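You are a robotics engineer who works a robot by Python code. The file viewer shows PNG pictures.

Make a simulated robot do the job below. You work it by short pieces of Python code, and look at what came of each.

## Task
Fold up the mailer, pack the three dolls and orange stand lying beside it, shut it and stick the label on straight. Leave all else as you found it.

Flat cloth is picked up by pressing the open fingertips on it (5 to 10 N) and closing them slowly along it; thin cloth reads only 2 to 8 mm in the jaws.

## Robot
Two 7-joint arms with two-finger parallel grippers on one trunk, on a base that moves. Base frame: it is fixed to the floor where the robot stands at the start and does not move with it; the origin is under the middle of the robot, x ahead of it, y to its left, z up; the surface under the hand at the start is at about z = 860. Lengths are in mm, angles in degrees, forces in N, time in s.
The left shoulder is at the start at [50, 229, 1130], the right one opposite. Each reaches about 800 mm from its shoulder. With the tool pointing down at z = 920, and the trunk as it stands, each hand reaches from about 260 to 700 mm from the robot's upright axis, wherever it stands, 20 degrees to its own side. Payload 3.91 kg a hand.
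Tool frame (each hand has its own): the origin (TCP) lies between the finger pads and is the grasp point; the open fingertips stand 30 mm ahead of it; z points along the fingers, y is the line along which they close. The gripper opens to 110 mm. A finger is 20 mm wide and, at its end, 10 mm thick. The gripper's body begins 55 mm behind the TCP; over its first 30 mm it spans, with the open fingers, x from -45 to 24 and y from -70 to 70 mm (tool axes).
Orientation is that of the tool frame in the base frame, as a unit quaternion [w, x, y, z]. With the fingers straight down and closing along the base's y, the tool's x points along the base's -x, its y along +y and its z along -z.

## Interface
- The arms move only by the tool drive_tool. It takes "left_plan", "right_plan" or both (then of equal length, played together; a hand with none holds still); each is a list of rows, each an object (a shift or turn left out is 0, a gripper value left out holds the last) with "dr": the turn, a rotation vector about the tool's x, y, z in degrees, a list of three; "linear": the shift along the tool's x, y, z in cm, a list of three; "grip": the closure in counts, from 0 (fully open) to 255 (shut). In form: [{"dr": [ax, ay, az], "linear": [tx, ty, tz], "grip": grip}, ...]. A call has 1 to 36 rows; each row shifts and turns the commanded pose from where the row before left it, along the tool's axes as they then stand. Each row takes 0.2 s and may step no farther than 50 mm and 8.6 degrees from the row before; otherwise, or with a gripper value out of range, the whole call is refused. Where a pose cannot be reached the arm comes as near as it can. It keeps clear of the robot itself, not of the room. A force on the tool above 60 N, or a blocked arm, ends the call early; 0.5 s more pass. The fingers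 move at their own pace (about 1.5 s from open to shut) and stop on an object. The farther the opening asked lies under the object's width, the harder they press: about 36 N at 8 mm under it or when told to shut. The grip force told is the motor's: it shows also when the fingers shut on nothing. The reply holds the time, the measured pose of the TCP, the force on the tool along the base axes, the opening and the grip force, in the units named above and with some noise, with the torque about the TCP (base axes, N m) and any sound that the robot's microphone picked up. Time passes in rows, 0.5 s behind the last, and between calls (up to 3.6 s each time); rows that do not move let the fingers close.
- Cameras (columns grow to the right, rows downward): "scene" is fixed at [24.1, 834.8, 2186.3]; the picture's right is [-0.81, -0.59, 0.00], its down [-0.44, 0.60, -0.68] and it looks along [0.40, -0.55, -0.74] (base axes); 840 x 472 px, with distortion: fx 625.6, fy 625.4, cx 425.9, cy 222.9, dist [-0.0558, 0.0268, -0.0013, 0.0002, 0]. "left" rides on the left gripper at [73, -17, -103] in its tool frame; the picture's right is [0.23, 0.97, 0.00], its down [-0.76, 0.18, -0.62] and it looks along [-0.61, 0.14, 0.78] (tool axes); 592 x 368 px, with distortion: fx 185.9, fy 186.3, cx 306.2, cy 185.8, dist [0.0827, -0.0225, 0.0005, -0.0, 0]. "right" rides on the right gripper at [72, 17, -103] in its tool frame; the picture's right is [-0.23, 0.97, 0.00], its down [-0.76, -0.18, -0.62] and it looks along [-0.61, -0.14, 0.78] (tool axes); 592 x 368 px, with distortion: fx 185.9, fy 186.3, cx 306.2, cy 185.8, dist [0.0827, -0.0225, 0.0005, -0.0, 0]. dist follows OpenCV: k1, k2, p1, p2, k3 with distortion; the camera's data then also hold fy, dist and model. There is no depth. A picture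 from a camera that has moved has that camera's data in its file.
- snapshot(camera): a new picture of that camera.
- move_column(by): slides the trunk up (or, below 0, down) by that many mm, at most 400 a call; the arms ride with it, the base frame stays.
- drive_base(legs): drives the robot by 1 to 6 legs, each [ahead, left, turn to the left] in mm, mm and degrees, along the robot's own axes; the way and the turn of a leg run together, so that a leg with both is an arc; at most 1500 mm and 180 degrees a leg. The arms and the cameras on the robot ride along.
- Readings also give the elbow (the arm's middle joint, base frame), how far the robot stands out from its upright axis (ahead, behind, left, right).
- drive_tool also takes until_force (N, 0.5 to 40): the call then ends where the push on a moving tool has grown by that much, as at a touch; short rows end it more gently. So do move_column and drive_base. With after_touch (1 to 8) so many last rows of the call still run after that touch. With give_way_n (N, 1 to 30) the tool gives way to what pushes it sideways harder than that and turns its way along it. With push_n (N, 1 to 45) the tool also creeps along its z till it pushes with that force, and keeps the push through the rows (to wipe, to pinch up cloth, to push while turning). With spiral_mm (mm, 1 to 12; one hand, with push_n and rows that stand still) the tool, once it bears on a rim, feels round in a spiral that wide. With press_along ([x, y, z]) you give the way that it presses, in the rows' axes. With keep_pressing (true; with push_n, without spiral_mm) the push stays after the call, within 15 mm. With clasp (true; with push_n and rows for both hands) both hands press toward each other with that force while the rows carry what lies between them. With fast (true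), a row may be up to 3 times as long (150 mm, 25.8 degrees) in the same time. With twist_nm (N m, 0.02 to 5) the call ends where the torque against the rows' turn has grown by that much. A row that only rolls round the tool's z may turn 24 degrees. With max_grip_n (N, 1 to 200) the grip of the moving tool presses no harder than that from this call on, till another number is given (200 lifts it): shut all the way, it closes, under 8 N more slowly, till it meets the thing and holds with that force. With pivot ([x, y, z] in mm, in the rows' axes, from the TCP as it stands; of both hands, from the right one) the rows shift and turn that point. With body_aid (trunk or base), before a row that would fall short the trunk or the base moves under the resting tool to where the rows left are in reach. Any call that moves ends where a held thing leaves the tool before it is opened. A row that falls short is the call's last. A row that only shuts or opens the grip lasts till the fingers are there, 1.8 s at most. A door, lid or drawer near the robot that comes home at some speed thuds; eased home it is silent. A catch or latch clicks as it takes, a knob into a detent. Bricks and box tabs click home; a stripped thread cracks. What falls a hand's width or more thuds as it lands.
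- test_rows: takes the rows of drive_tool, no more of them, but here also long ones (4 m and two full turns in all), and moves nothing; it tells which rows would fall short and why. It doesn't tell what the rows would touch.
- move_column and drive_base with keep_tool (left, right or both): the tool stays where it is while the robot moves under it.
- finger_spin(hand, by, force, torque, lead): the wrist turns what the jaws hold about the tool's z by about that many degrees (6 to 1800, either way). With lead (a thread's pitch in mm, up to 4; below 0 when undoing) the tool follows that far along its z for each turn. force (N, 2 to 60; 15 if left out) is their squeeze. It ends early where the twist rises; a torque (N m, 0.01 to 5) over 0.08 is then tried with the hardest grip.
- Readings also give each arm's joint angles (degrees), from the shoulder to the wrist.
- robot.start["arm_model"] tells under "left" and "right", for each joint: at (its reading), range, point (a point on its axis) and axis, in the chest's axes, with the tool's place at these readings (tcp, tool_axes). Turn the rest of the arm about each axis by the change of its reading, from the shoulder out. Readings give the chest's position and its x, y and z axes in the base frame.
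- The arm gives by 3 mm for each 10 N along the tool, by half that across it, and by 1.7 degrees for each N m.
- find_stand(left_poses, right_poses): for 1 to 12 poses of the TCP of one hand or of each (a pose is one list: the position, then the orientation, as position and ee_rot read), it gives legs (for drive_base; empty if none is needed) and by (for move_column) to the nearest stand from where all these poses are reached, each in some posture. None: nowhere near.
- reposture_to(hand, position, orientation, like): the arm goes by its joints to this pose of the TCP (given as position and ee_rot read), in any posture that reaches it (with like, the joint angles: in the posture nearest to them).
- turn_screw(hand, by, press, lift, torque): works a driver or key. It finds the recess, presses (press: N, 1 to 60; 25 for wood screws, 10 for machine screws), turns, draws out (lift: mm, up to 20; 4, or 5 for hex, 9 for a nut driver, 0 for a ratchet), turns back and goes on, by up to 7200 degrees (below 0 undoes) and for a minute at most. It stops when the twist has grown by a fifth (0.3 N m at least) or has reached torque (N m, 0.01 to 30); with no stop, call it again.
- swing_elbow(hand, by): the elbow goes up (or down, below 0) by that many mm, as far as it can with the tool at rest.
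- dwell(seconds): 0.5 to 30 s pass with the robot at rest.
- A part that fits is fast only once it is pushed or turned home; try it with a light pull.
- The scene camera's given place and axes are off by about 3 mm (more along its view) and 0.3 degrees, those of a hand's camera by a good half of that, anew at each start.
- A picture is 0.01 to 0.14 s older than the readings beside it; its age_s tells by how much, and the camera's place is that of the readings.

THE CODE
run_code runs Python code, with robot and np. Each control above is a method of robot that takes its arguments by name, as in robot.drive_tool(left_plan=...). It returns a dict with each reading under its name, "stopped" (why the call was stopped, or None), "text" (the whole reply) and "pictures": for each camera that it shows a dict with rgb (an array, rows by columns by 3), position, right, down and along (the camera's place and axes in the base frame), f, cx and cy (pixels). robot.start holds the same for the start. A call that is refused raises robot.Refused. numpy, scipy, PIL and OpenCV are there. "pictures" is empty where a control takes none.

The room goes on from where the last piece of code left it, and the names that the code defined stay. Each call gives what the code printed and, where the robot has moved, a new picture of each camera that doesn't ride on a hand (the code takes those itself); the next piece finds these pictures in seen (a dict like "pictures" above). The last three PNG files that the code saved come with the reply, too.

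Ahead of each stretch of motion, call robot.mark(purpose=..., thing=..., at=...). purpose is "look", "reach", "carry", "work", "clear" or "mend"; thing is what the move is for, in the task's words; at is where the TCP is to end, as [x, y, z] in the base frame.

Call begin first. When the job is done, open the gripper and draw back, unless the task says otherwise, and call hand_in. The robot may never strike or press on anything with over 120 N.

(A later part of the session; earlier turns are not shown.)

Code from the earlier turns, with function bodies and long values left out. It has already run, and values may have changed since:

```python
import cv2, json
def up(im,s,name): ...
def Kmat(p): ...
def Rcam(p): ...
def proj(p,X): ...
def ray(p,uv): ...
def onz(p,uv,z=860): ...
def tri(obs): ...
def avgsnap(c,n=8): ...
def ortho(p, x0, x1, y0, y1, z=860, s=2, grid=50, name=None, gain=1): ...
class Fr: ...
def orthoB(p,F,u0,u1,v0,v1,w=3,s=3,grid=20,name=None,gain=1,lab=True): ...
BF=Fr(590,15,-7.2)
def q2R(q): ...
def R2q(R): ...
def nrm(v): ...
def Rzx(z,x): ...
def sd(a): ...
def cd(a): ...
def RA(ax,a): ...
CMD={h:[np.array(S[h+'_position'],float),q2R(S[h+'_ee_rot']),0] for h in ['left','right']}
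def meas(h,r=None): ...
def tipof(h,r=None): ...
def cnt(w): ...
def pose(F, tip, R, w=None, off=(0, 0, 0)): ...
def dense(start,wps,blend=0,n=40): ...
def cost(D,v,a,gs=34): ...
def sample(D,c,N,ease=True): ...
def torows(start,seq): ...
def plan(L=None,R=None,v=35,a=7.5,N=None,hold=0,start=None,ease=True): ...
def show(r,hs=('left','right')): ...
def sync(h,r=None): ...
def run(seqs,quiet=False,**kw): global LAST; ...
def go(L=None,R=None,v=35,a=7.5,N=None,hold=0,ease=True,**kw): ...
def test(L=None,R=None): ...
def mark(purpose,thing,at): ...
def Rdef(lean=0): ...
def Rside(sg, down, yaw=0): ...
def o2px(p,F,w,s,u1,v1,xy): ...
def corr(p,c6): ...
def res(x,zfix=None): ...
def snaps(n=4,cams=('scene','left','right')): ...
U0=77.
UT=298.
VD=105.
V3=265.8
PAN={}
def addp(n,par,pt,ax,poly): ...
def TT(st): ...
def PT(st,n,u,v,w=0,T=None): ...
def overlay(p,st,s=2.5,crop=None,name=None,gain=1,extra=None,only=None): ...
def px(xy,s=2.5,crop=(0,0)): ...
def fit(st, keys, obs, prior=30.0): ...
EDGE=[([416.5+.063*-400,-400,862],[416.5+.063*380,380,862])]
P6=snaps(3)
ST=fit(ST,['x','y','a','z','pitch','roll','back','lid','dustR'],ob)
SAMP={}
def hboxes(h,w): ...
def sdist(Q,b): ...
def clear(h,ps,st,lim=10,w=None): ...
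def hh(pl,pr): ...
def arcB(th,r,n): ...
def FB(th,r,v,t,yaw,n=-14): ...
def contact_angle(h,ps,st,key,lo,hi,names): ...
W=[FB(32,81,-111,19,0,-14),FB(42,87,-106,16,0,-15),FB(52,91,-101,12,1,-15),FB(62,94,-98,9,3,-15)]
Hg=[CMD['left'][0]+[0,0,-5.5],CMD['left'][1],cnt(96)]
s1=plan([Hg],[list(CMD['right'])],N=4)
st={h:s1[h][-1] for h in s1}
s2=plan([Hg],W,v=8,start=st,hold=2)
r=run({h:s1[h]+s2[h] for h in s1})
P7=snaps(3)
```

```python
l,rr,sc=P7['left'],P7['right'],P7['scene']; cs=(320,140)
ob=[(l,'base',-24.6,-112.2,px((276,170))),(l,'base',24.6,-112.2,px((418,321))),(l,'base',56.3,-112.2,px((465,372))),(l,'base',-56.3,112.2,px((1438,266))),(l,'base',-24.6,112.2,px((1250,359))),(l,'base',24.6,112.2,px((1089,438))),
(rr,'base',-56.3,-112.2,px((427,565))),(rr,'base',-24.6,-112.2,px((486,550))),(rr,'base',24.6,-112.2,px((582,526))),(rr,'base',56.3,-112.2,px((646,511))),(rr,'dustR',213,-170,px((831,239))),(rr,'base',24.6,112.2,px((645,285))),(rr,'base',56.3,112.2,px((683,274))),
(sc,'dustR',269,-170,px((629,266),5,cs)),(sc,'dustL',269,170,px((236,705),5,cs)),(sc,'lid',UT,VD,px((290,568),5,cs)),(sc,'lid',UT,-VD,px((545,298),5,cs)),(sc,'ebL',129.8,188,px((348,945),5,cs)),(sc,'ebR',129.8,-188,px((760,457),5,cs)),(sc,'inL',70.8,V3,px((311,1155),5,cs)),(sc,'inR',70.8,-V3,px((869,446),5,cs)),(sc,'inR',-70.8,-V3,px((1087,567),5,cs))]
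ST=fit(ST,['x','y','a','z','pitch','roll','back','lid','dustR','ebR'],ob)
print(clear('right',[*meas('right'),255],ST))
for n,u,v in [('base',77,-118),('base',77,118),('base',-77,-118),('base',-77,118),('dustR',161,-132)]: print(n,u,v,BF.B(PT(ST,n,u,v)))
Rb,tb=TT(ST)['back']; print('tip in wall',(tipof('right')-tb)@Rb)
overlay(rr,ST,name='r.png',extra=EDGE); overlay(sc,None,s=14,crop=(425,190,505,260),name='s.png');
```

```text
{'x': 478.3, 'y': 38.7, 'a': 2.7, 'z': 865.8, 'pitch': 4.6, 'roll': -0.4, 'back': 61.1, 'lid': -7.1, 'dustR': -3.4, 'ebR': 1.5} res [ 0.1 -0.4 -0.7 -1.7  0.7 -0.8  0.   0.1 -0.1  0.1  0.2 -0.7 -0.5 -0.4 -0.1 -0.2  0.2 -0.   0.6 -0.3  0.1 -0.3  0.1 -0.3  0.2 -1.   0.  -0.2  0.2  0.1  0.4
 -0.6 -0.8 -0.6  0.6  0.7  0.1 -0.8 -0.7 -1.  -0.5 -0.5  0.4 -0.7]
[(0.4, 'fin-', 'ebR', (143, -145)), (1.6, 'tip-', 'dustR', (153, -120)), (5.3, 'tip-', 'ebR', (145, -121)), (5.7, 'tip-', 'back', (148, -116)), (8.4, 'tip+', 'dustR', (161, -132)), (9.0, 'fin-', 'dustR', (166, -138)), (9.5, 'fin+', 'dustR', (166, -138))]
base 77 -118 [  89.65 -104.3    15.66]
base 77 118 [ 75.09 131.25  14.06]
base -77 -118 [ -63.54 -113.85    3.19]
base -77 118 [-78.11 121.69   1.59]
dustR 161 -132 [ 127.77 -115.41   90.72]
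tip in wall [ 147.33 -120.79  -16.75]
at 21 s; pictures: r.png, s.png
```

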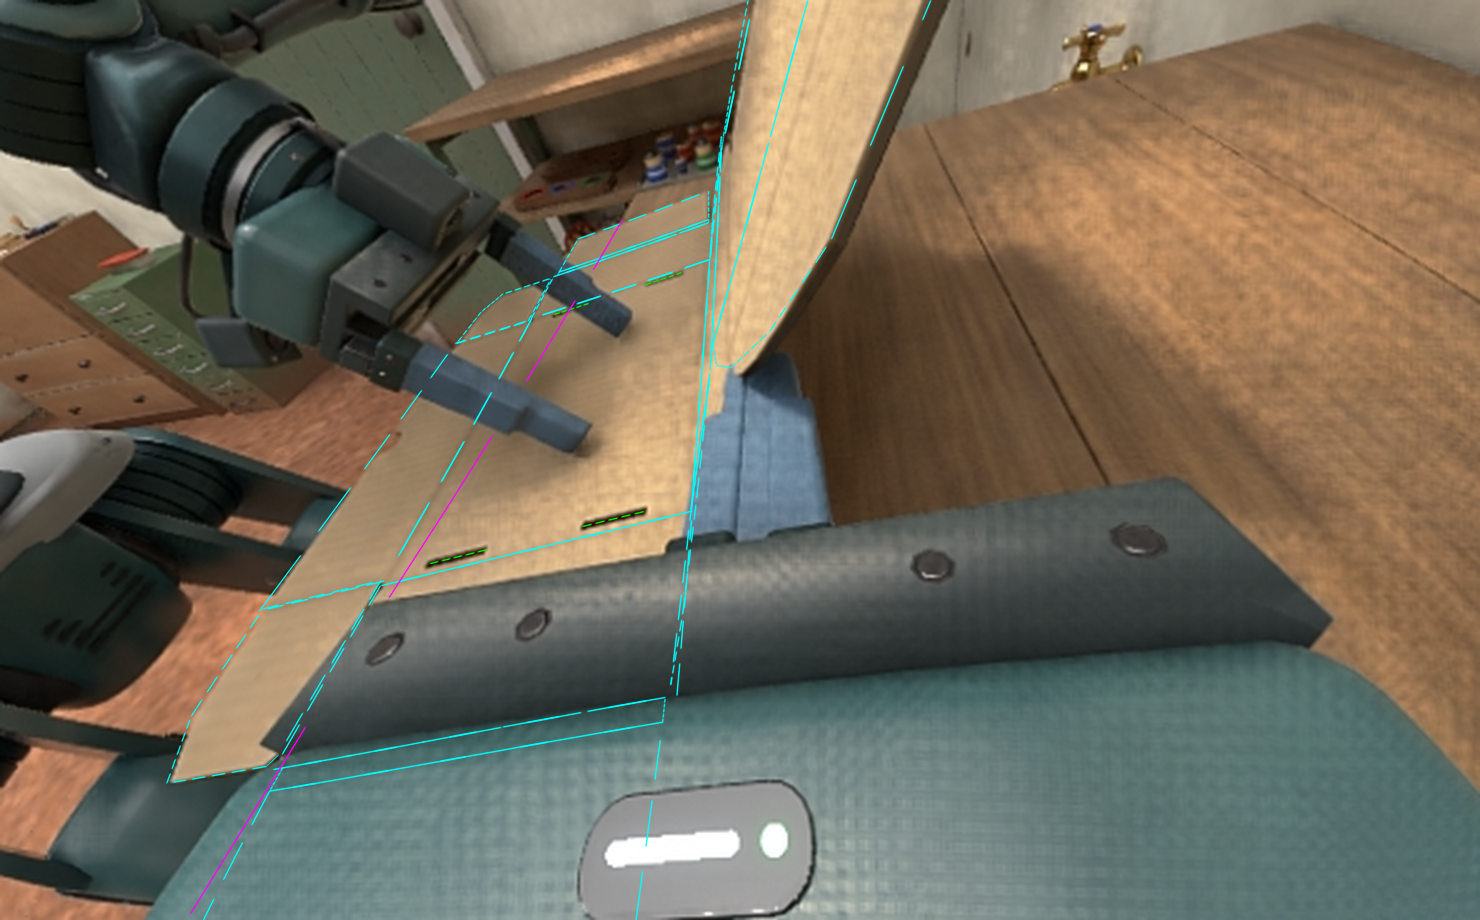

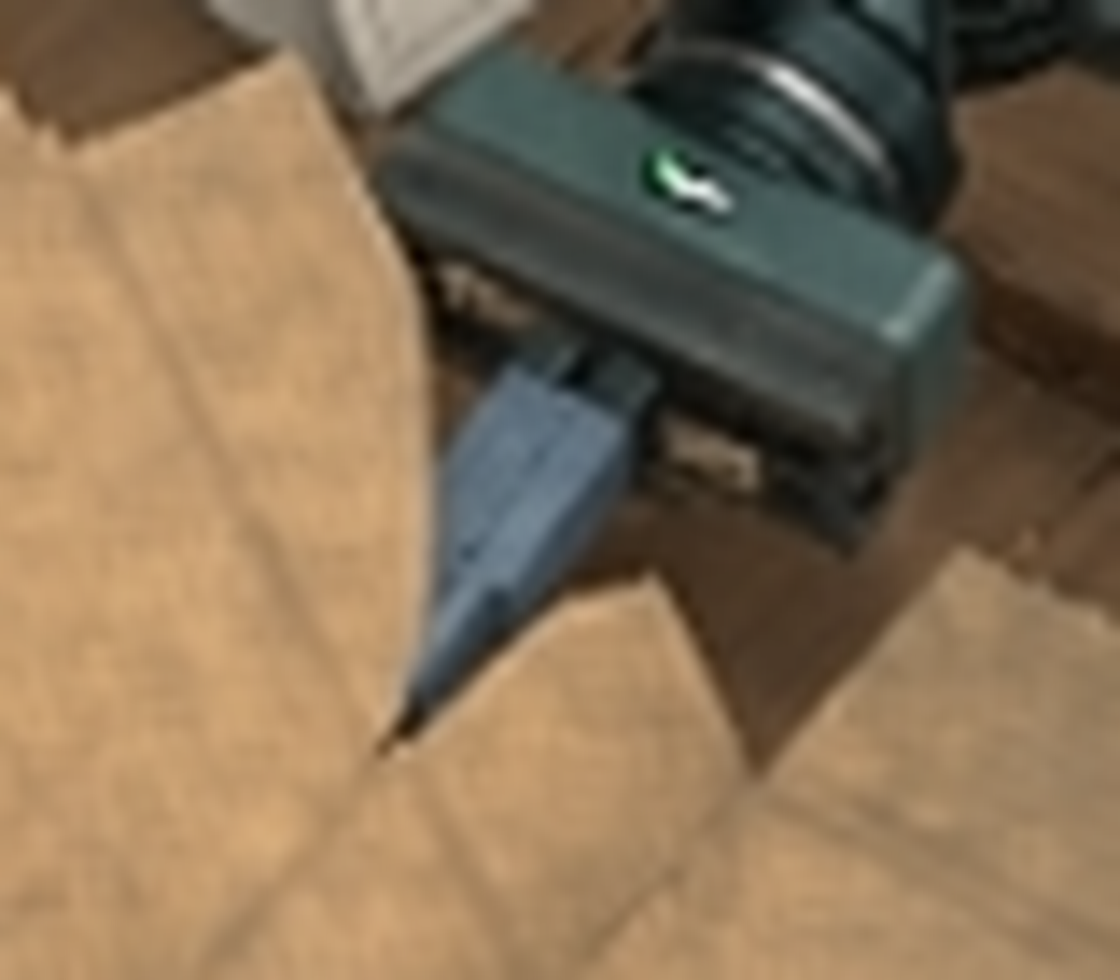

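```python
BF.set(478.5,38.2,2.5,862); print(BF.B(tipof('right')))
W=[pose(BF,[128,-119,55],Rside(1,11,0),0),pose(BF,[150,-119,52],Rside(1,13,0),0),pose(BF,[172,-116,48],Rside(1,14,0),0)]
test(R=W)
mark('mend','mailer back wall',W[-1][0])
r=go(None,W,v=10,hold=2); print(r['left_ft_torque'],r['right_ft_torque'])
P8=snaps(3)
ST.update(z=863.8,pitch=0,roll=0,back=42,lid=-2,dustR=0,ebR=0)
overlay(P8['left'],ST,name='l.png');overlay(P8['right'],ST,name='r.png');overlay(P8['scene'],ST,s=5,crop=(320,140,620,420),name='s.png');
```

```text
[ 120.77 -119.54   72.88]
right hand would fall short: row 2, 3 (row 2: the arm is stretched; short by 9.0 mm and 1.0 degrees; no clear posture reaches the last pose from here; it does with the base 100.0 mm ahead and 0.0 to the left; it does with the tool turned by [0.0, -7.0, -29.0] degrees about the base axes; with body_aid the robot looks for a place from which the rows are in reach)
t 22.8 stopped: None {}
left tipB [15.3 -3.1  8.3] err [ 4.2  0.5 10.5] rot 2.1 F [7.1, 2.7, 21.4] w 96.3 gf 1.2 q [80.1, 24.2, -95.2, 111.9, -139.0, 84.0, -89.3]
right tipB [ 138.7 -118.8   51.3] err [-33.   -4.3   2.7] rot 1.1 F [-5.7, -1.1, -9.0] w 0.0 gf 28.8 q [73.4, 6.6, -58.0, 2.3, -45.1, 93.8, -106.7]
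  > right hand out of reach, approached as far as the arm can: row 6 (row 6: joint 4 at its end (1 is at the shoulder); short by 11.0 mm and 1.0 degrees)
  > right joints allow a turn about the tool's z of: [270.0, -70.0]
[0.09, -0.42, 0.24] [-0.27, -0.07, 0.2]
at 23 s; pictures: scene, l.png, r.png, s.png
```

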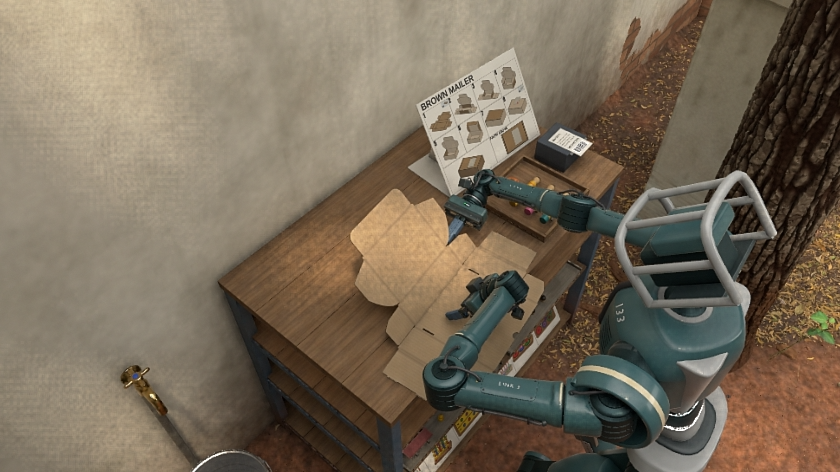

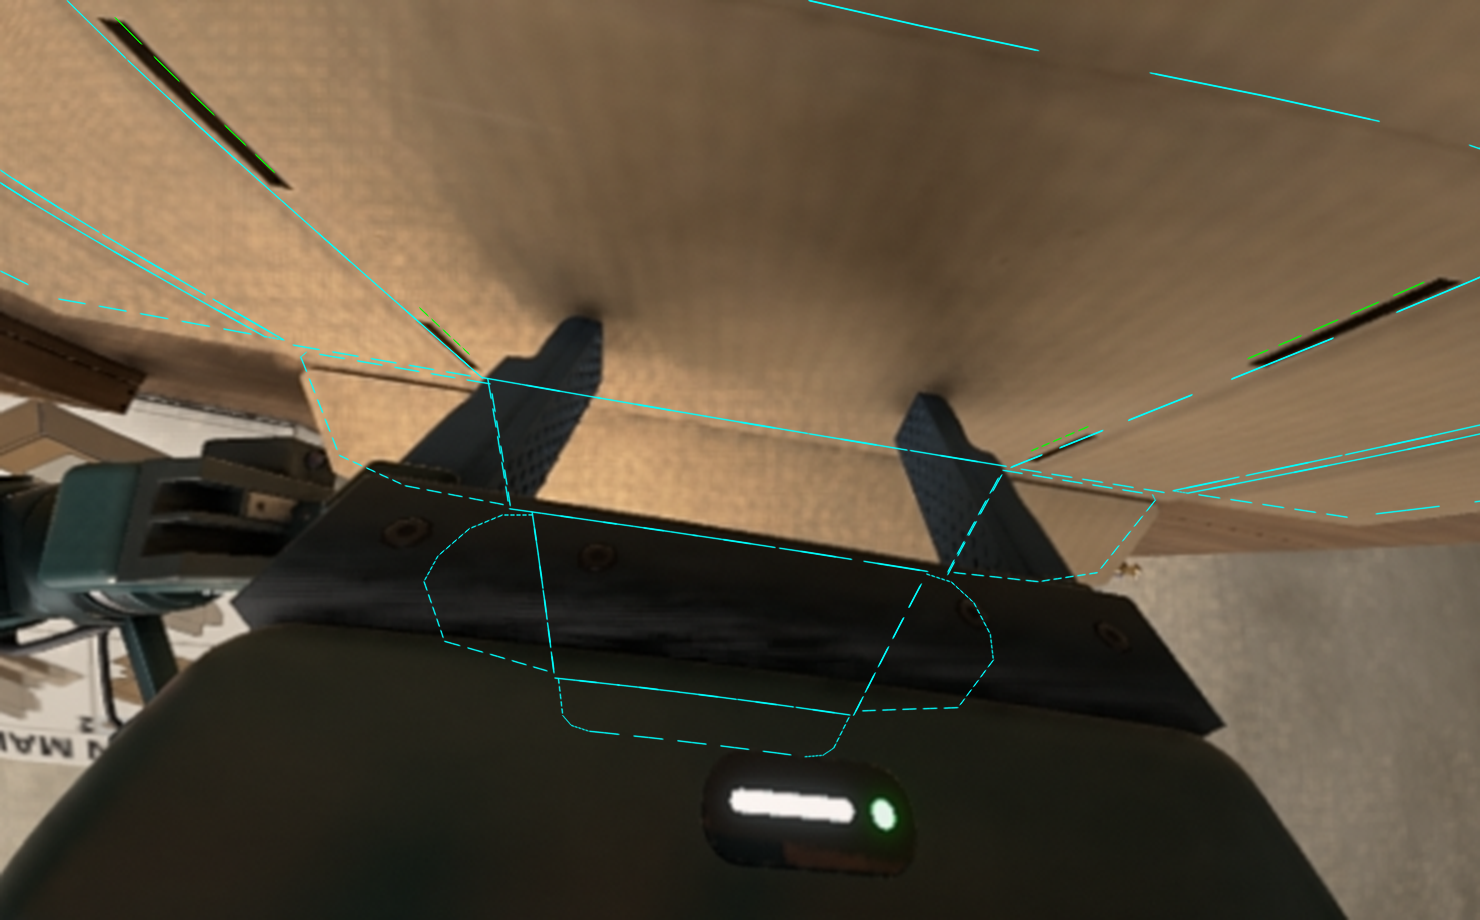

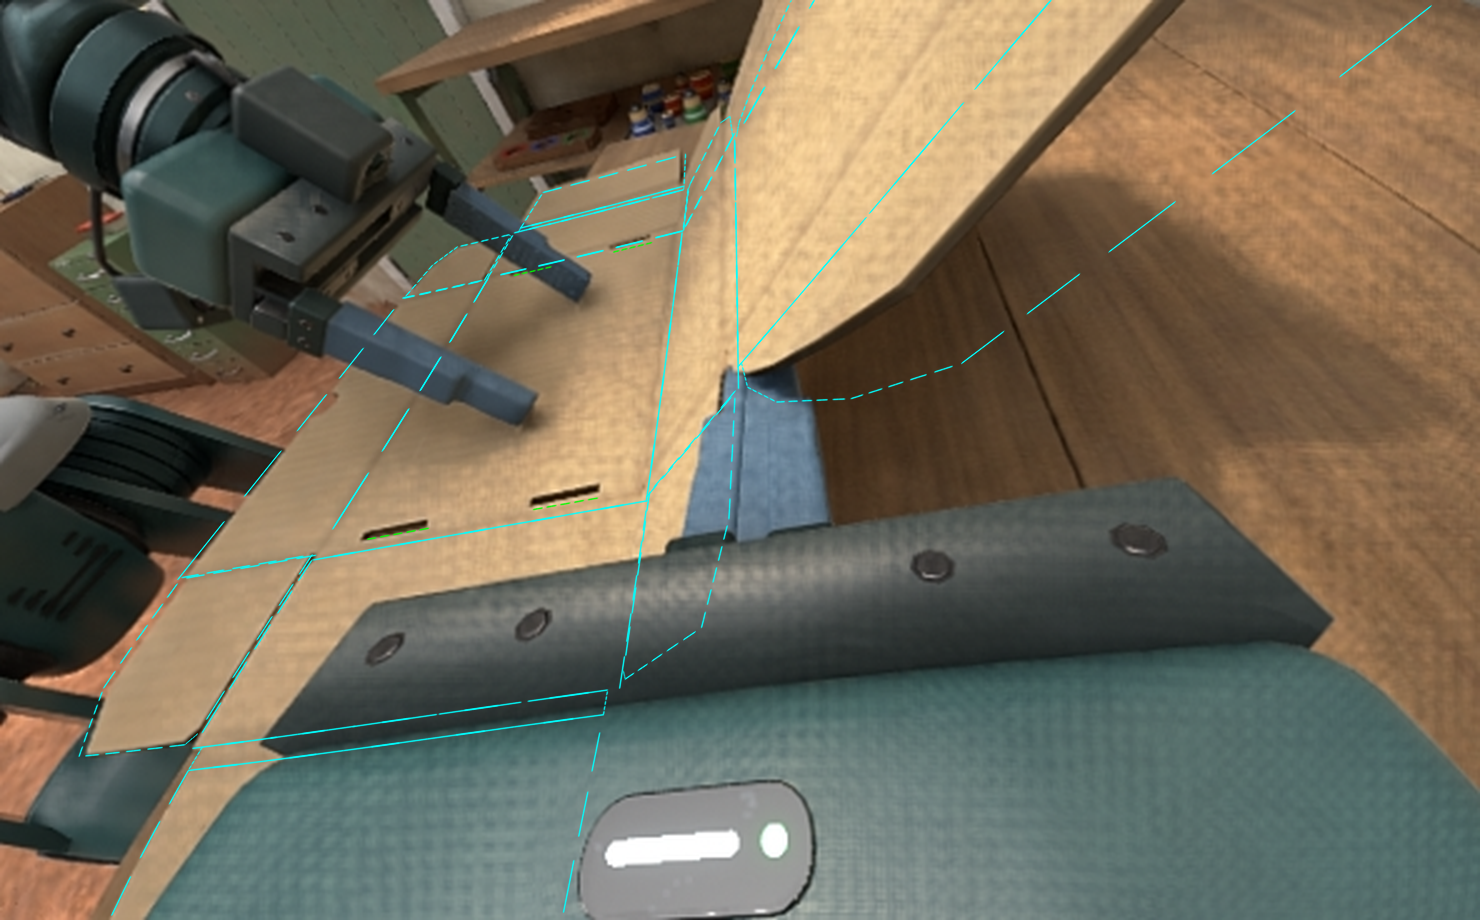

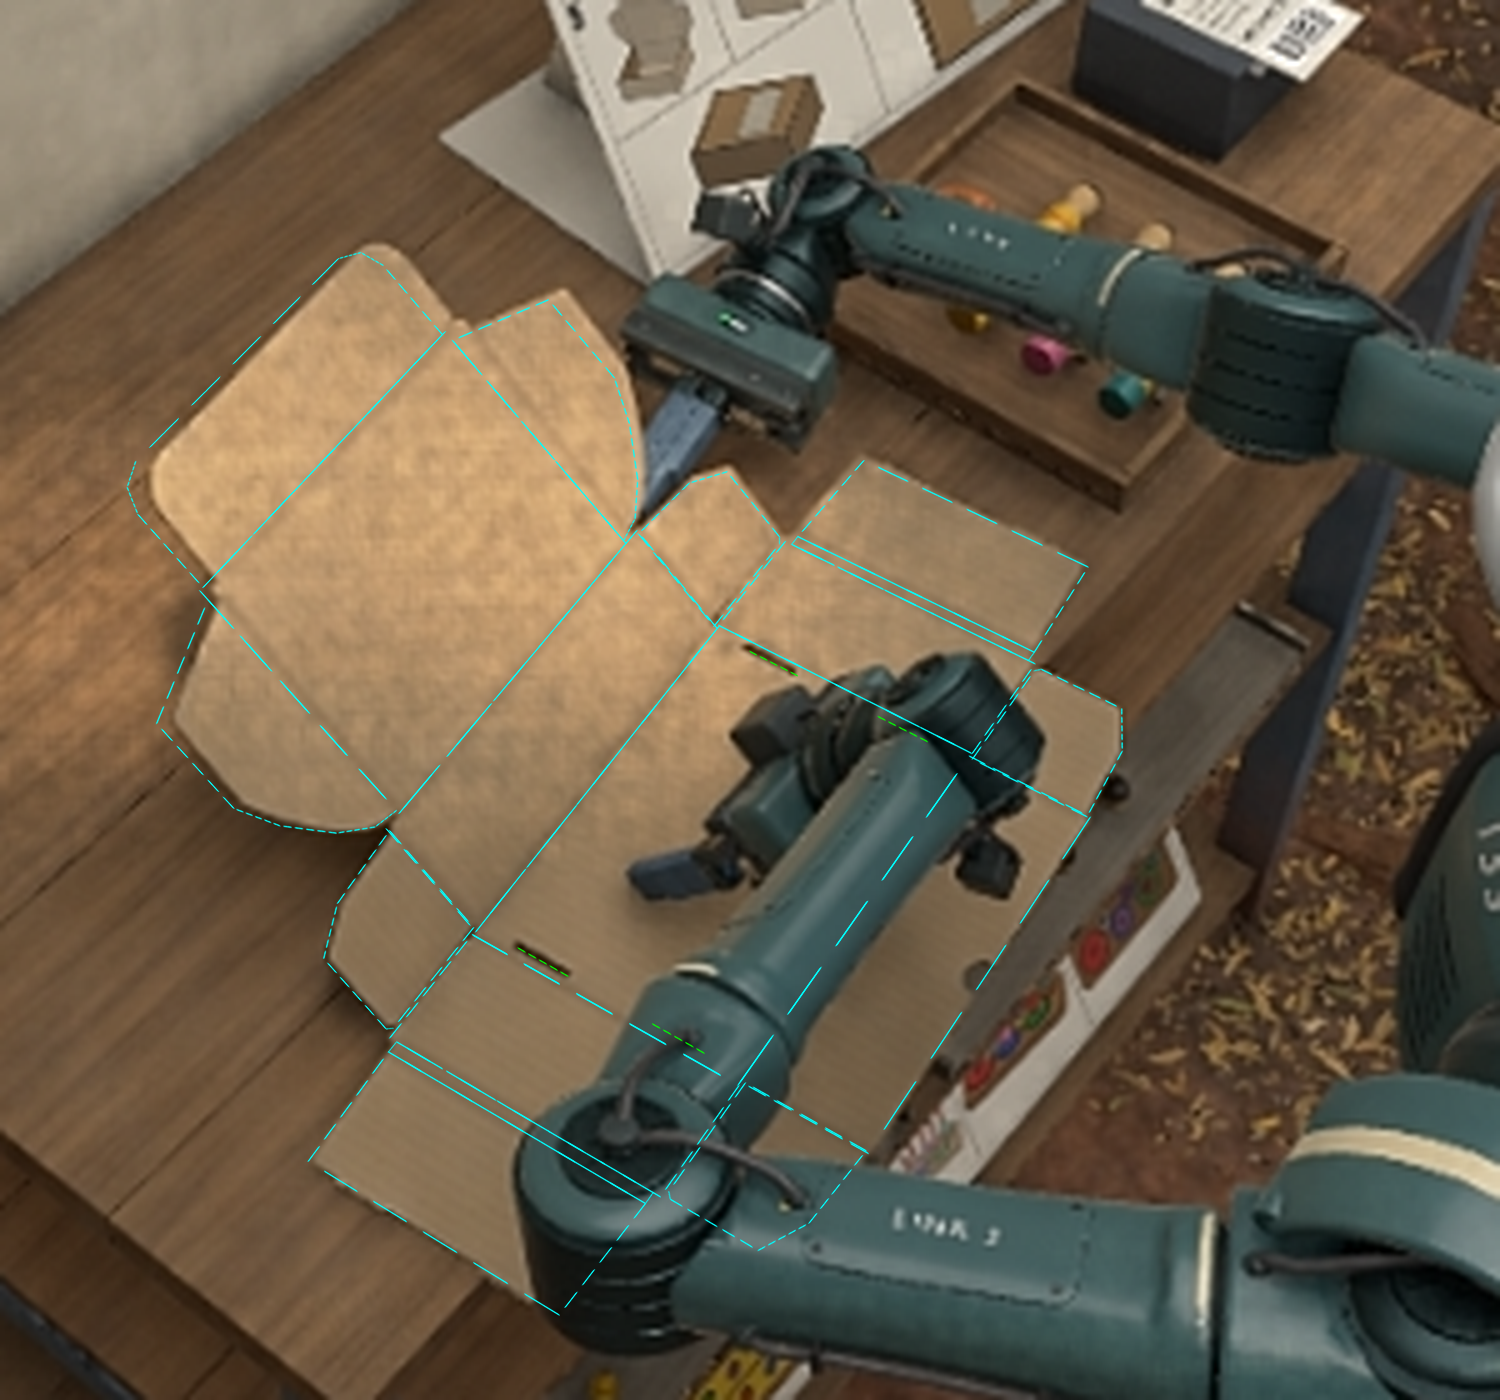

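```python
Rm=meas('right')[1]
for d in (0,2,6,15,-10):
    lin=Rm.T@np.array([d,0,0])/10
    print(d,robot.test_rows(right_plan=[{'linear':[float(x) for x in lin]}])['text'][:150])
l,rr,sc=P8['left'],P8['right'],P8['scene']; cs=(320,140)
ob=[(l,'base',-56.3,-112.2,px((108,19))),(l,'base',-24.6,-112.2,px((283,187))),(l,'base',24.6,-112.2,px((425,323))),(l,'base',-56.3,112.2,px((1450,281))),(l,'base',-24.6,112.2,px((1252,366))),(l,'base',24.6,112.2,px((1096,435))),
(rr,'base',-56.3,-112.2,px((363,537))),(rr,'base',-24.6,-112.2,px((427,524))),(rr,'base',24.6,-112.2,px((531,502))),(rr,'base',56.3,-112.2,px((599,488))),(rr,'dustR',213,-170,px((902,287))),(rr,'base',24.6,112.2,px((610,247))),(rr,'base',56.3,112.2,px((650,237))),
(sc,'dustR',269,-170,px((566,288),5,cs)),(sc,'dustL',269,170,px((173,720),5,cs)),(sc,'lid',UT,VD,px((213,594),5,cs)),(sc,'lid',UT,-VD,px((460,320),5,cs)),(sc,'ebL',129.8,188,px((327,960),5,cs)),(sc,'ebR',129.8,-188,px((732,465),5,cs)),(sc,'inL',70.8,V3,px((311,1160),5,cs)),(sc,'inR',70.8,-V3,px((866,457),5,cs)),(sc,'inR',-70.8,-V3,px((1085,566),5,cs))]
ST=fit(ST,['x','y','a','z','pitch','roll','back','lid','dustR','ebR'],ob)
print(clear('right',[*meas('right'),255],ST))
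Rb,tb=TT(ST)['back']; print('tip in wall',(tipof('right')-tb)@Rb)
```

```text
0 every row is in reach
2 every row is in reach
6 right hand would fall short: row 1 (row 1: the arm is stretched; short by 5.0 mm and 0.0 degrees; the last pose is in reach with the trunk moved by -5
15 right hand would fall short: row 1 (row 1: the arm is stretched; short by 14.0 mm and 0.0 degrees; the last pose is in reach with the trunk moved by -
-10 every row is in reach
{'x': 478.6, 'y': 40.1, 'a': 3.1, 'z': 865.3, 'pitch': 1.0, 'roll': -0.1, 'back': 47.7, 'lid': -4.6, 'dustR': 1.9, 'ebR': 1.4} res [ 0.4  0.1 -1.  -0.4 -0.6 -1.5 -0.   0.1  1.4 -0.2 -1.  -0.3 -0.3 -0.6  0.2 -0.6  0.2 -0.1  0.6  0.1  0.1 -0.2  0.3 -0.1  0.7 -0.5 -0.5 -0.  -0.5 -0.2  0.4
 -2.1 -0.   0.1  0.4 -0.5  0.   0.1 -0.7  0.4 -1.4 -0.3 -0.2 -0.4]
[(0.2, 'fin-', 'ebR', (143, -147)), (1.8, 'tip-', 'dustR', (153, -120)), (4.6, 'tip-', 'ebR', (145, -121)), (5.5, 'tip-', 'back', (148, -116)), (6.4, 'tip+', 'dustR', (162, -133)), (7.6, 'fin+', 'dustR', (167, -139)), (7.6, 'fin-', 'dustR', (167, -139))]
tip in wall [ 151.01 -122.06  -15.38]
at 23 s; pictures: scene
```

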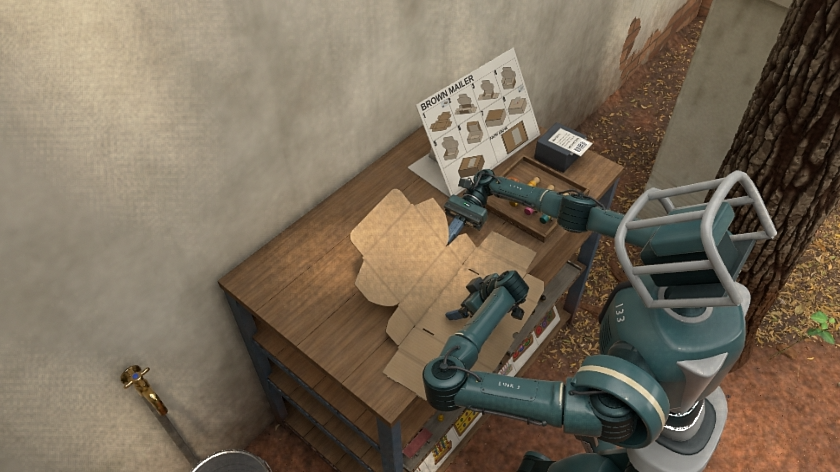

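```python
sync('right'); CMD['right'][0]=CMD['right'][0]+[0,0.5,2.5]
def ok(L=None,R=None,quiet=True):
    args={}
    n=max(len(w) for w in (L,R) if w is not None)
    for h,w in (('left',L),('right',R)):
        if w is not None:
            w=list(w)+[w[-1]]*(n-len(w))
            args[h+'_plan']=torows(CMD[h],[[a,b,c if c is not None else CMD[h][2]] for a,b,c in w])
    t=robot.test_rows(**args)['text']
    if t.strip()!='every row is in reach': print(t); return False
    return True
def okseq(seqs):
    n=len(next(iter(seqs.values()))); idx=sorted(set(np.linspace(0,n-1,min(n,36)).astype(int)))
    return ok(*[[seqs[h][i] for i in idx] if h in seqs else None for h in ('left','right')])
def srun(seqs,**kw):
    assert okseq(seqs),'out of reach'
    return run(seqs,**kw)
def go(L=None,R=None,v=35,a=7.5,N=None,hold=0,ease=True,**kw): return srun(plan(L,R,v,a,N,hold,ease=ease),**kw)
def ride(ps,Fa,Fb): return [Fb.W(Fa.B(ps[0])),Fb.R@Fa.R.T@ps[1],ps[2]]
BF.set(478.6,40.1,3.1,862); f0=np.array([478.6,40.1,3.1]); f1=np.array([457,34,-3.6])
t0=BF.B(CMD['right'][0]+30*CMD['right'][1][:,2]); print(t0, BF.R.T@CMD['right'][1][:,2])
S_=np.array([.06,.18,.32,.46,.6,.74,.86,.95,1,1,1,1]); k=np.arange(1,13)
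seq={'left':[],'right':[]}
for i,s in zip(k,S_):
    F=Fr(*(f0+(f1-f0)*s),862); Fl=Fr(*(f0+(f1+[-1,0,-.7]-f0)*s),862)
    tp=[np.interp(i,[0,4,8,12],c) for c in zip(t0,(151,-122,44),(166,-117,41),(167,-99,44))]
    seq['right'].append(pose(F,tp,Rside(1,np.interp(i,[0,4,8,12],[14,16,16,15]),0),0))
    seq['left'].append(ride(CMD['left'],BF,Fl))
s=dict(ST); s.update(x=457,y=34,a=-3.6,z=863.8,pitch=0,roll=0,back=39,lid=-2,dustR=2,ebR=0)
print(clear('right',seq['right'][-1],s,lim=14)); print(okseq(seq))
```

```text
[ 137.29 -121.6    53.79] [ 0.    0.97 -0.22]
[(-3.5, 'fin-', 'dustR', (176, -146)), (2.6, 'fin+', 'dustR', (190, -158)), (4.7, 'tip-', 'dustR', (174, -122)), (4.9, 'body', 'dustR', (216, -170)), (6.7, 'tip-', 'lid', (173, -105)), (7.1, 'body', 'ebR', (131, -184)), (10.4, 'tip+', 'dustR', (182, -122)), (12.6, 'tip+', 'lid', (181, -105))]
True
at 23 s; pictures: scene
```

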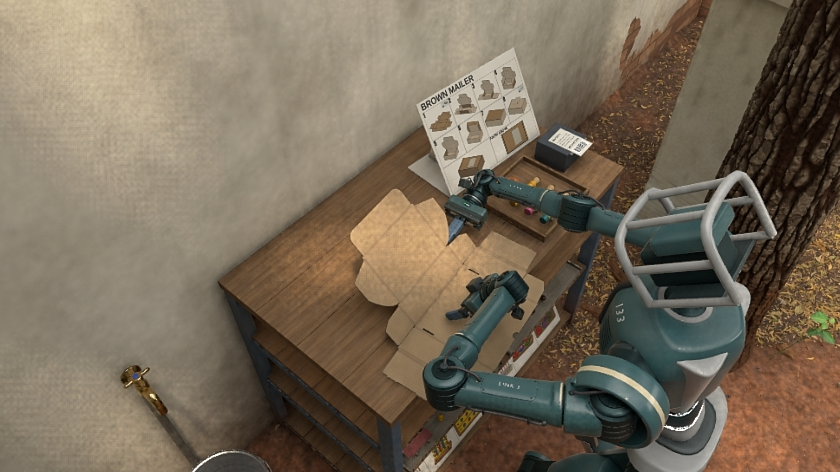

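```python
seq={'left':[],'right':[]}
for i,s in zip(k,S_):
    F=Fr(*(f0+(f1-f0)*s),862); Fl=Fr(*(f0+(f1+[-1,0,-.7]-f0)*s),862)
    tp=[np.interp(i,[0,4,8,12],c) for c in zip(t0,(151,-122,43),(170,-117,38),(171,-101,41))]
    seq['right'].append(pose(F,tp,Rside(1,np.interp(i,[0,4,8,12],[14,16,17,16]),0),0))
    seq['left'].append(ride(CMD['left'],BF,Fl))
for h in seq: seq[h]+=[seq[h][-1]]*2
mark('mend','mailer back wall',seq['right'][-1][0])
BF.set(457,34,-3.6,862)
r=srun(seq); print(r['left_ft_torque'],r['right_ft_torque'])
P9=snaps(3)
ST.update(x=457,y=34,a=-3.6,z=863.8,pitch=0,roll=0,back=39,lid=-2,dustR=2,ebR=0)
overlay(P9['left'],ST,name='l.png');overlay(P9['right'],ST,name='r.png');overlay(P9['scene'],ST,s=5,crop=(320,140,620,420),name='s.png');
```

```text
t 25.6 stopped: None {}
left tipB [13.8 -5.1  6.8] err [4.1 0.2 9. ] rot 2.0 F [4.8, 5.0, 19.0] w 96.6 gf 0.4 q [80.0, 26.1, -96.5, 116.9, -139.7, 81.7, -92.1]
right tipB [ 174.4 -104.3   41.7] err [ 3.  -3.5  0.5] rot 0.4 F [-1.0, -5.4, -3.0] w 0.0 gf 28.5 q [63.6, 23.3, -59.7, 39.4, -44.0, 73.3, -92.8]
  > left joints allow a turn about the tool's z of: [120.0, -300.0]
  > right joints allow a turn about the tool's z of: [280.0, -80.0]
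[-0.05, -0.33, 0.4] [0.0, -0.04, 0.05]
at 26 s; pictures: scene, l.png, r.png, s.png
```

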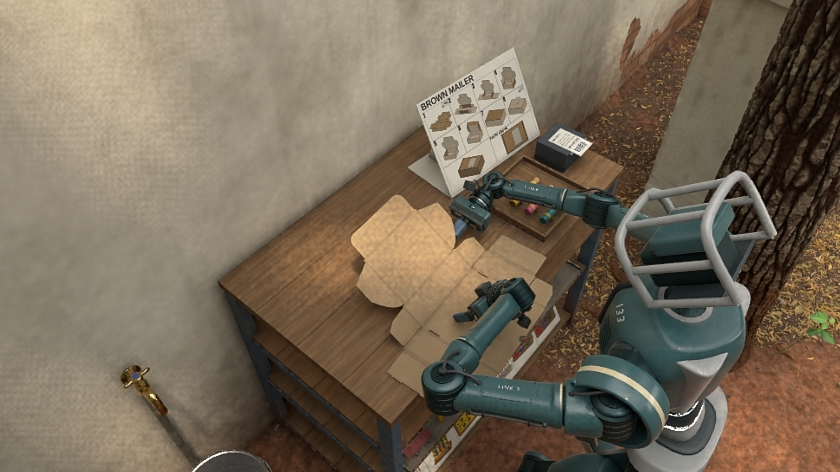

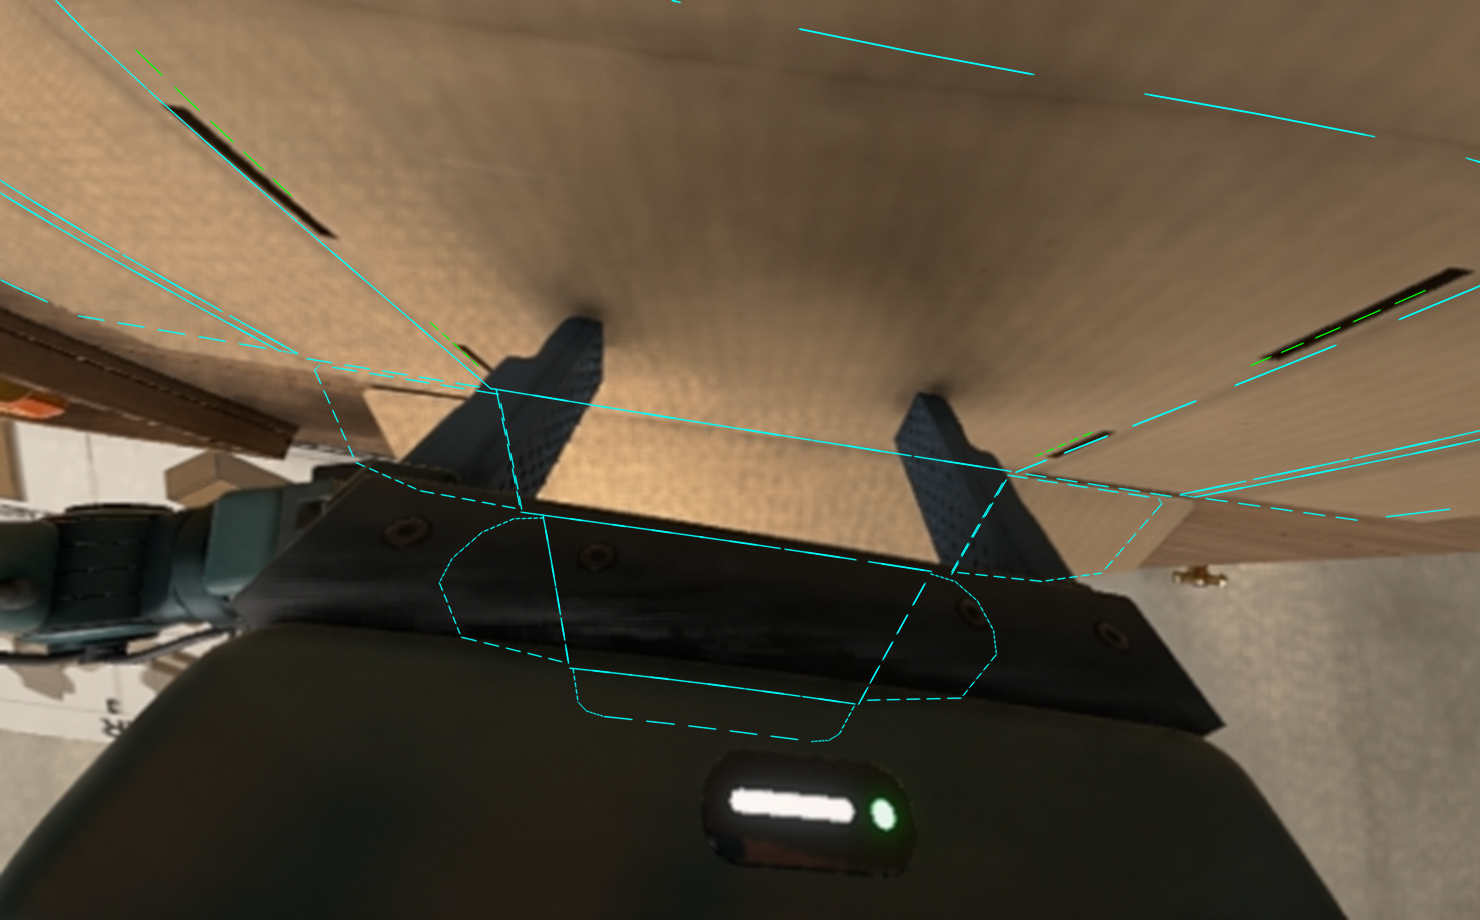

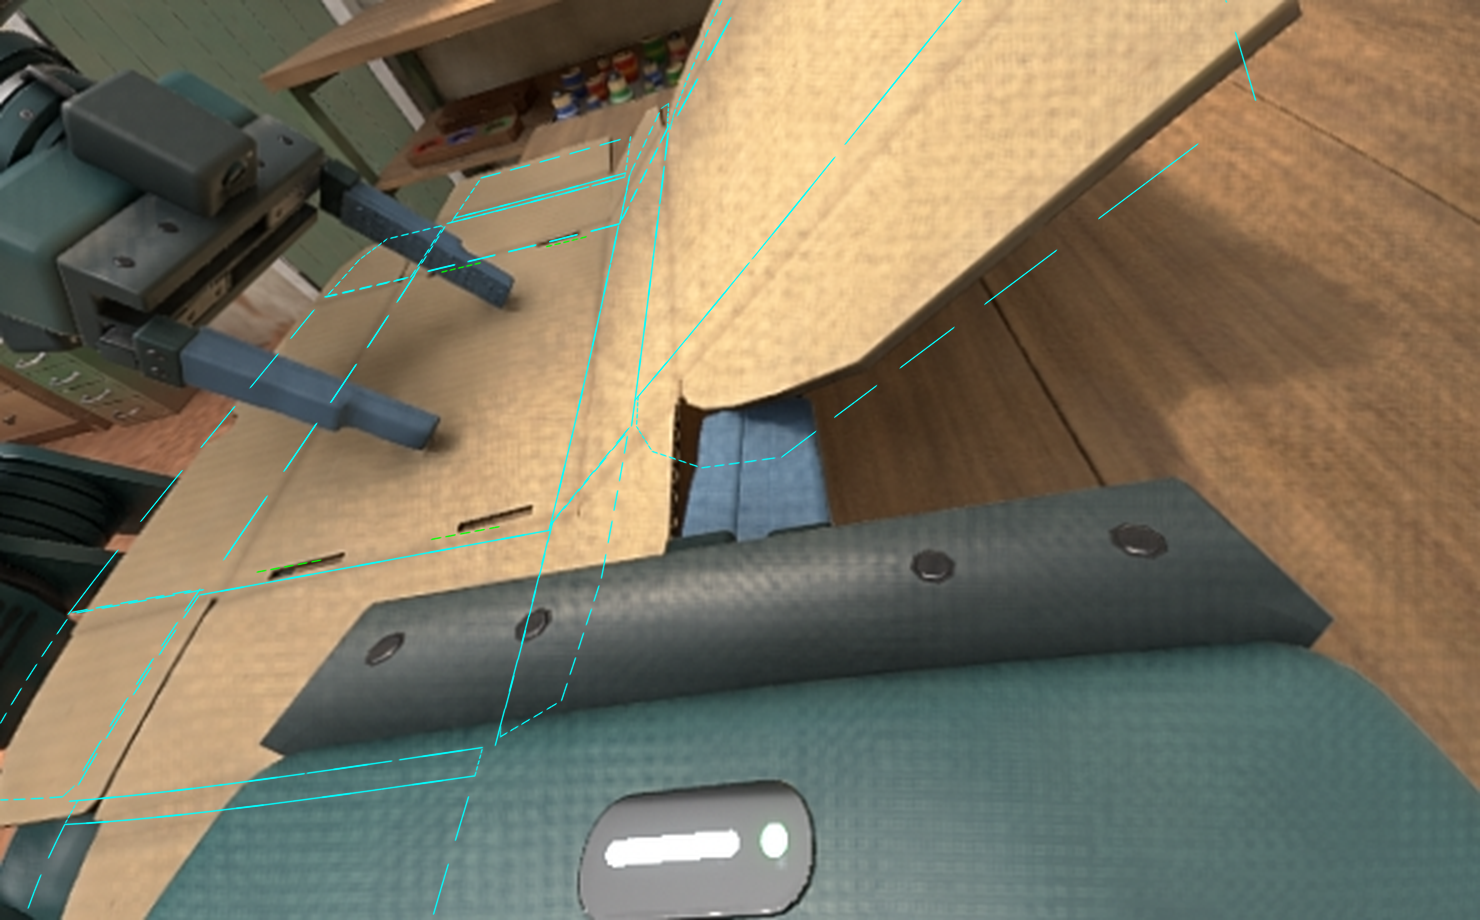

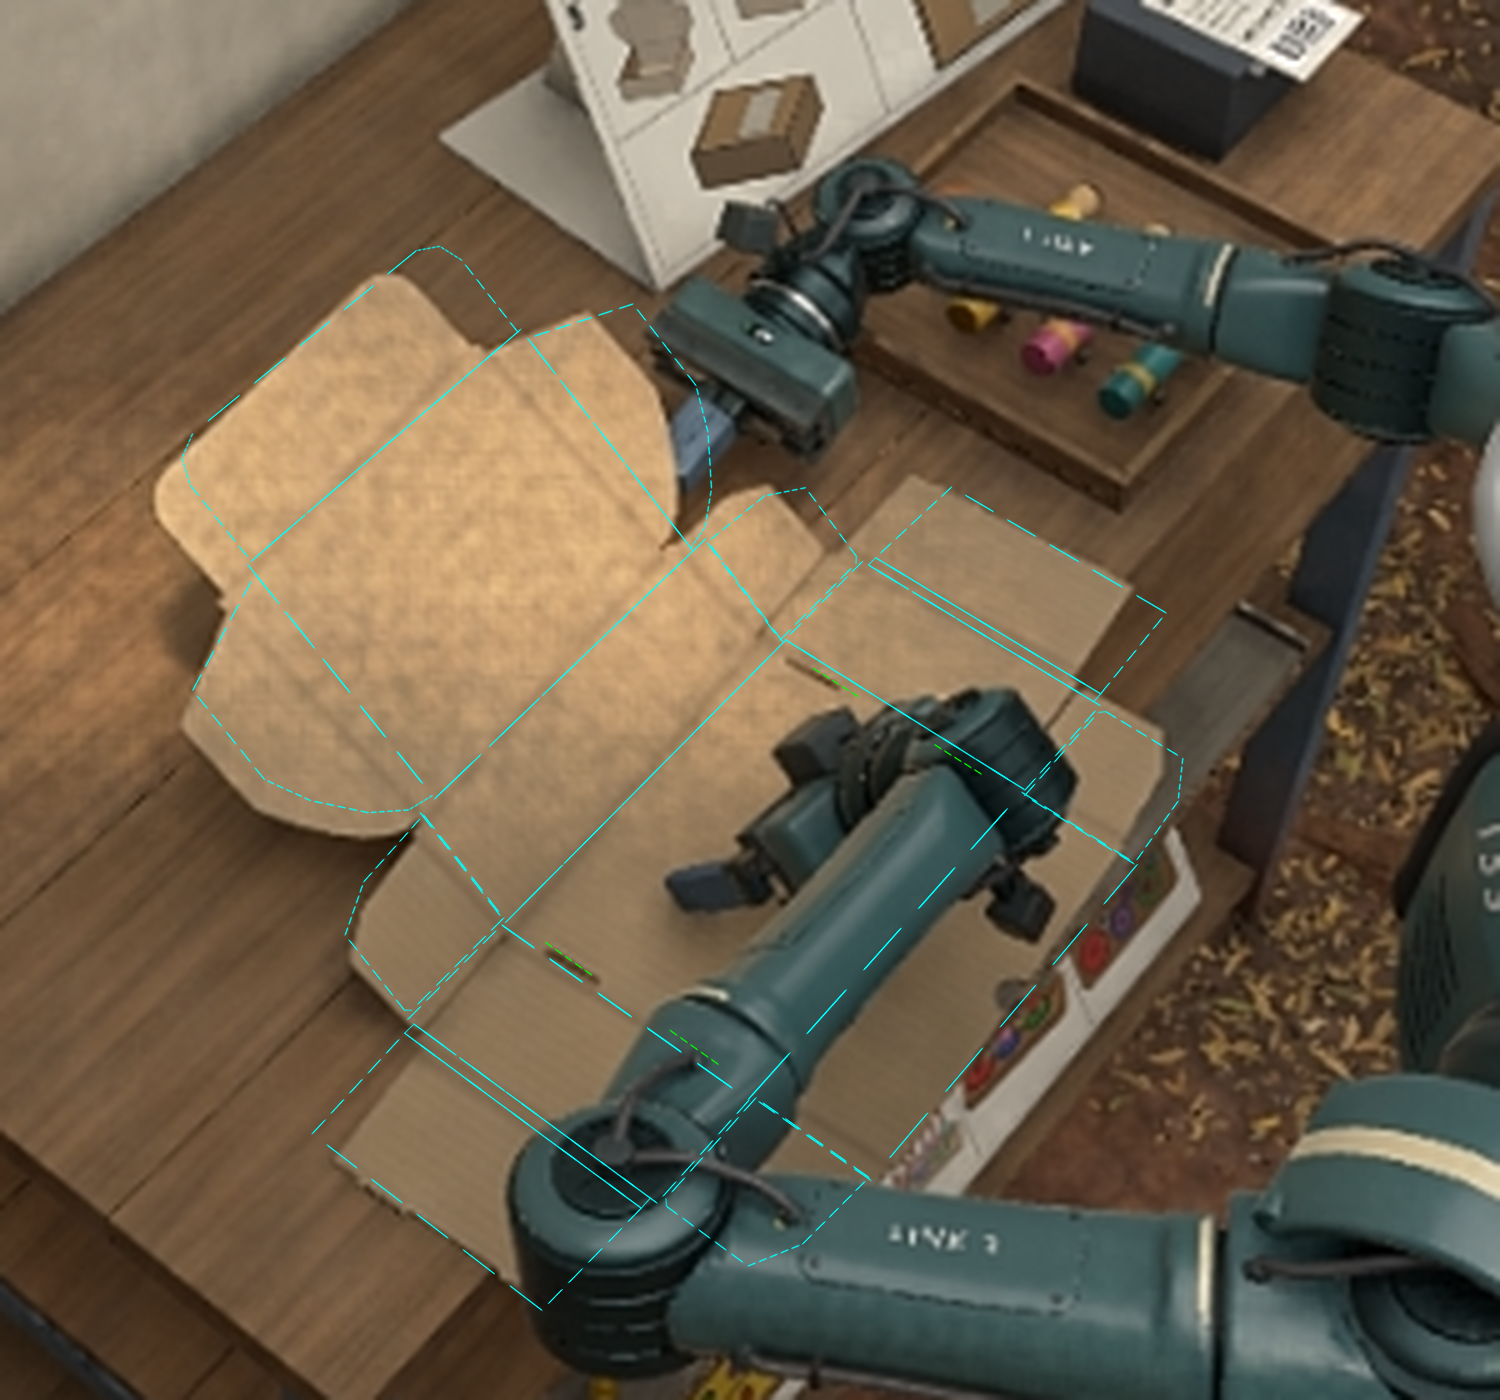

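```python
l,rr,sc=P9['left'],P9['right'],P9['scene']; cs=(320,140)
ob=[(l,'base',-56.3,-112.2,px((173,106))),(l,'base',-24.6,-112.2,px((328,237))),(l,'base',24.6,-112.2,px((461,346))),(l,'base',-56.3,112.2,px((1463,270))),(l,'base',-24.6,112.2,px((1266,359))),(l,'base',24.6,112.2,px((1110,433))),(l,'base',56.3,112.2,px((1050,457))),
(rr,'base',-56.3,-112.2,px((271,576))),(rr,'base',-24.6,-112.2,px((344,556))),(rr,'base',24.6,-112.2,px((459,528))),(rr,'base',56.3,-112.2,px((532,510))),(rr,'dustR',213,-170,px((858,362))),(rr,'base',24.6,112.2,px((538,245))),(rr,'base',56.3,112.2,px((579,234))),(rr,'lid',149,-VD,px((681,381))),
(sc,'dustR',269,-170,px((591,312),5,cs)),(sc,'dustL',269,170,px((182,722),5,cs)),(sc,'lid',UT,VD,px((221,602),5,cs)),(sc,'lid',UT,-VD,px((476,343),5,cs)),(sc,'ebL',129.8,188,px((350,958),5,cs)),(sc,'ebR',129.8,-188,px((771,486),5,cs)),(sc,'inL',70.8,V3,px((333,1159),5,cs)),(sc,'inR',70.8,-V3,px((914,475),5,cs)),(sc,'inR',-70.8,-V3,px((1131,584),5,cs))]
ST=fit(ST,['x','y','a','z','pitch','roll','back','lid','dustR','ebR'],ob)
print(clear('right',[*meas('right'),255],ST))
Rb,tb=TT(ST)['back']; print('tip in wall',(tipof('right')-tb)@Rb)
```

```text
{'x': 460.3, 'y': 34.1, 'a': 0.8, 'z': 865.2, 'pitch': -0.4, 'roll': 0.3, 'back': 35.9, 'lid': 0.2, 'dustR': 9.1, 'ebR': 3.0} res [-0.5  0.1  0.2 -0.1 -0.9 -1.  -0.6 -0.1  0.9  0.3  0.1 -0.7  0.6  0.3 -0.2 -0.3  0.   0.4  0.2  0.1  0.7 -0.2 -0.2  0.3 -0.1 -0.1  1.  -0.6  0.4 -2.9 -0.4
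 -0.7 -0.9  0.3  0.3 -1.5 -0.3  0.3 -0.5  0.1 -0.3 -0.7 -0.2  0.1 -0.8 -0.2  0.4  0.3]
[(-1.1, 'fin-', 'dustR', (167, -139)), (1.8, 'tip-', 'dustR', (170, -138)), (5.4, 'fin+', 'dustR', (179, -149)), (7.6, 'tip+', 'dustR', (178, -138)), (9.7, 'tip-', 'lid', (167, -105))]
tip in wall [ 169.85 -117.17  -17.19]
at 26 s; pictures: none, as the robot has not moved
```

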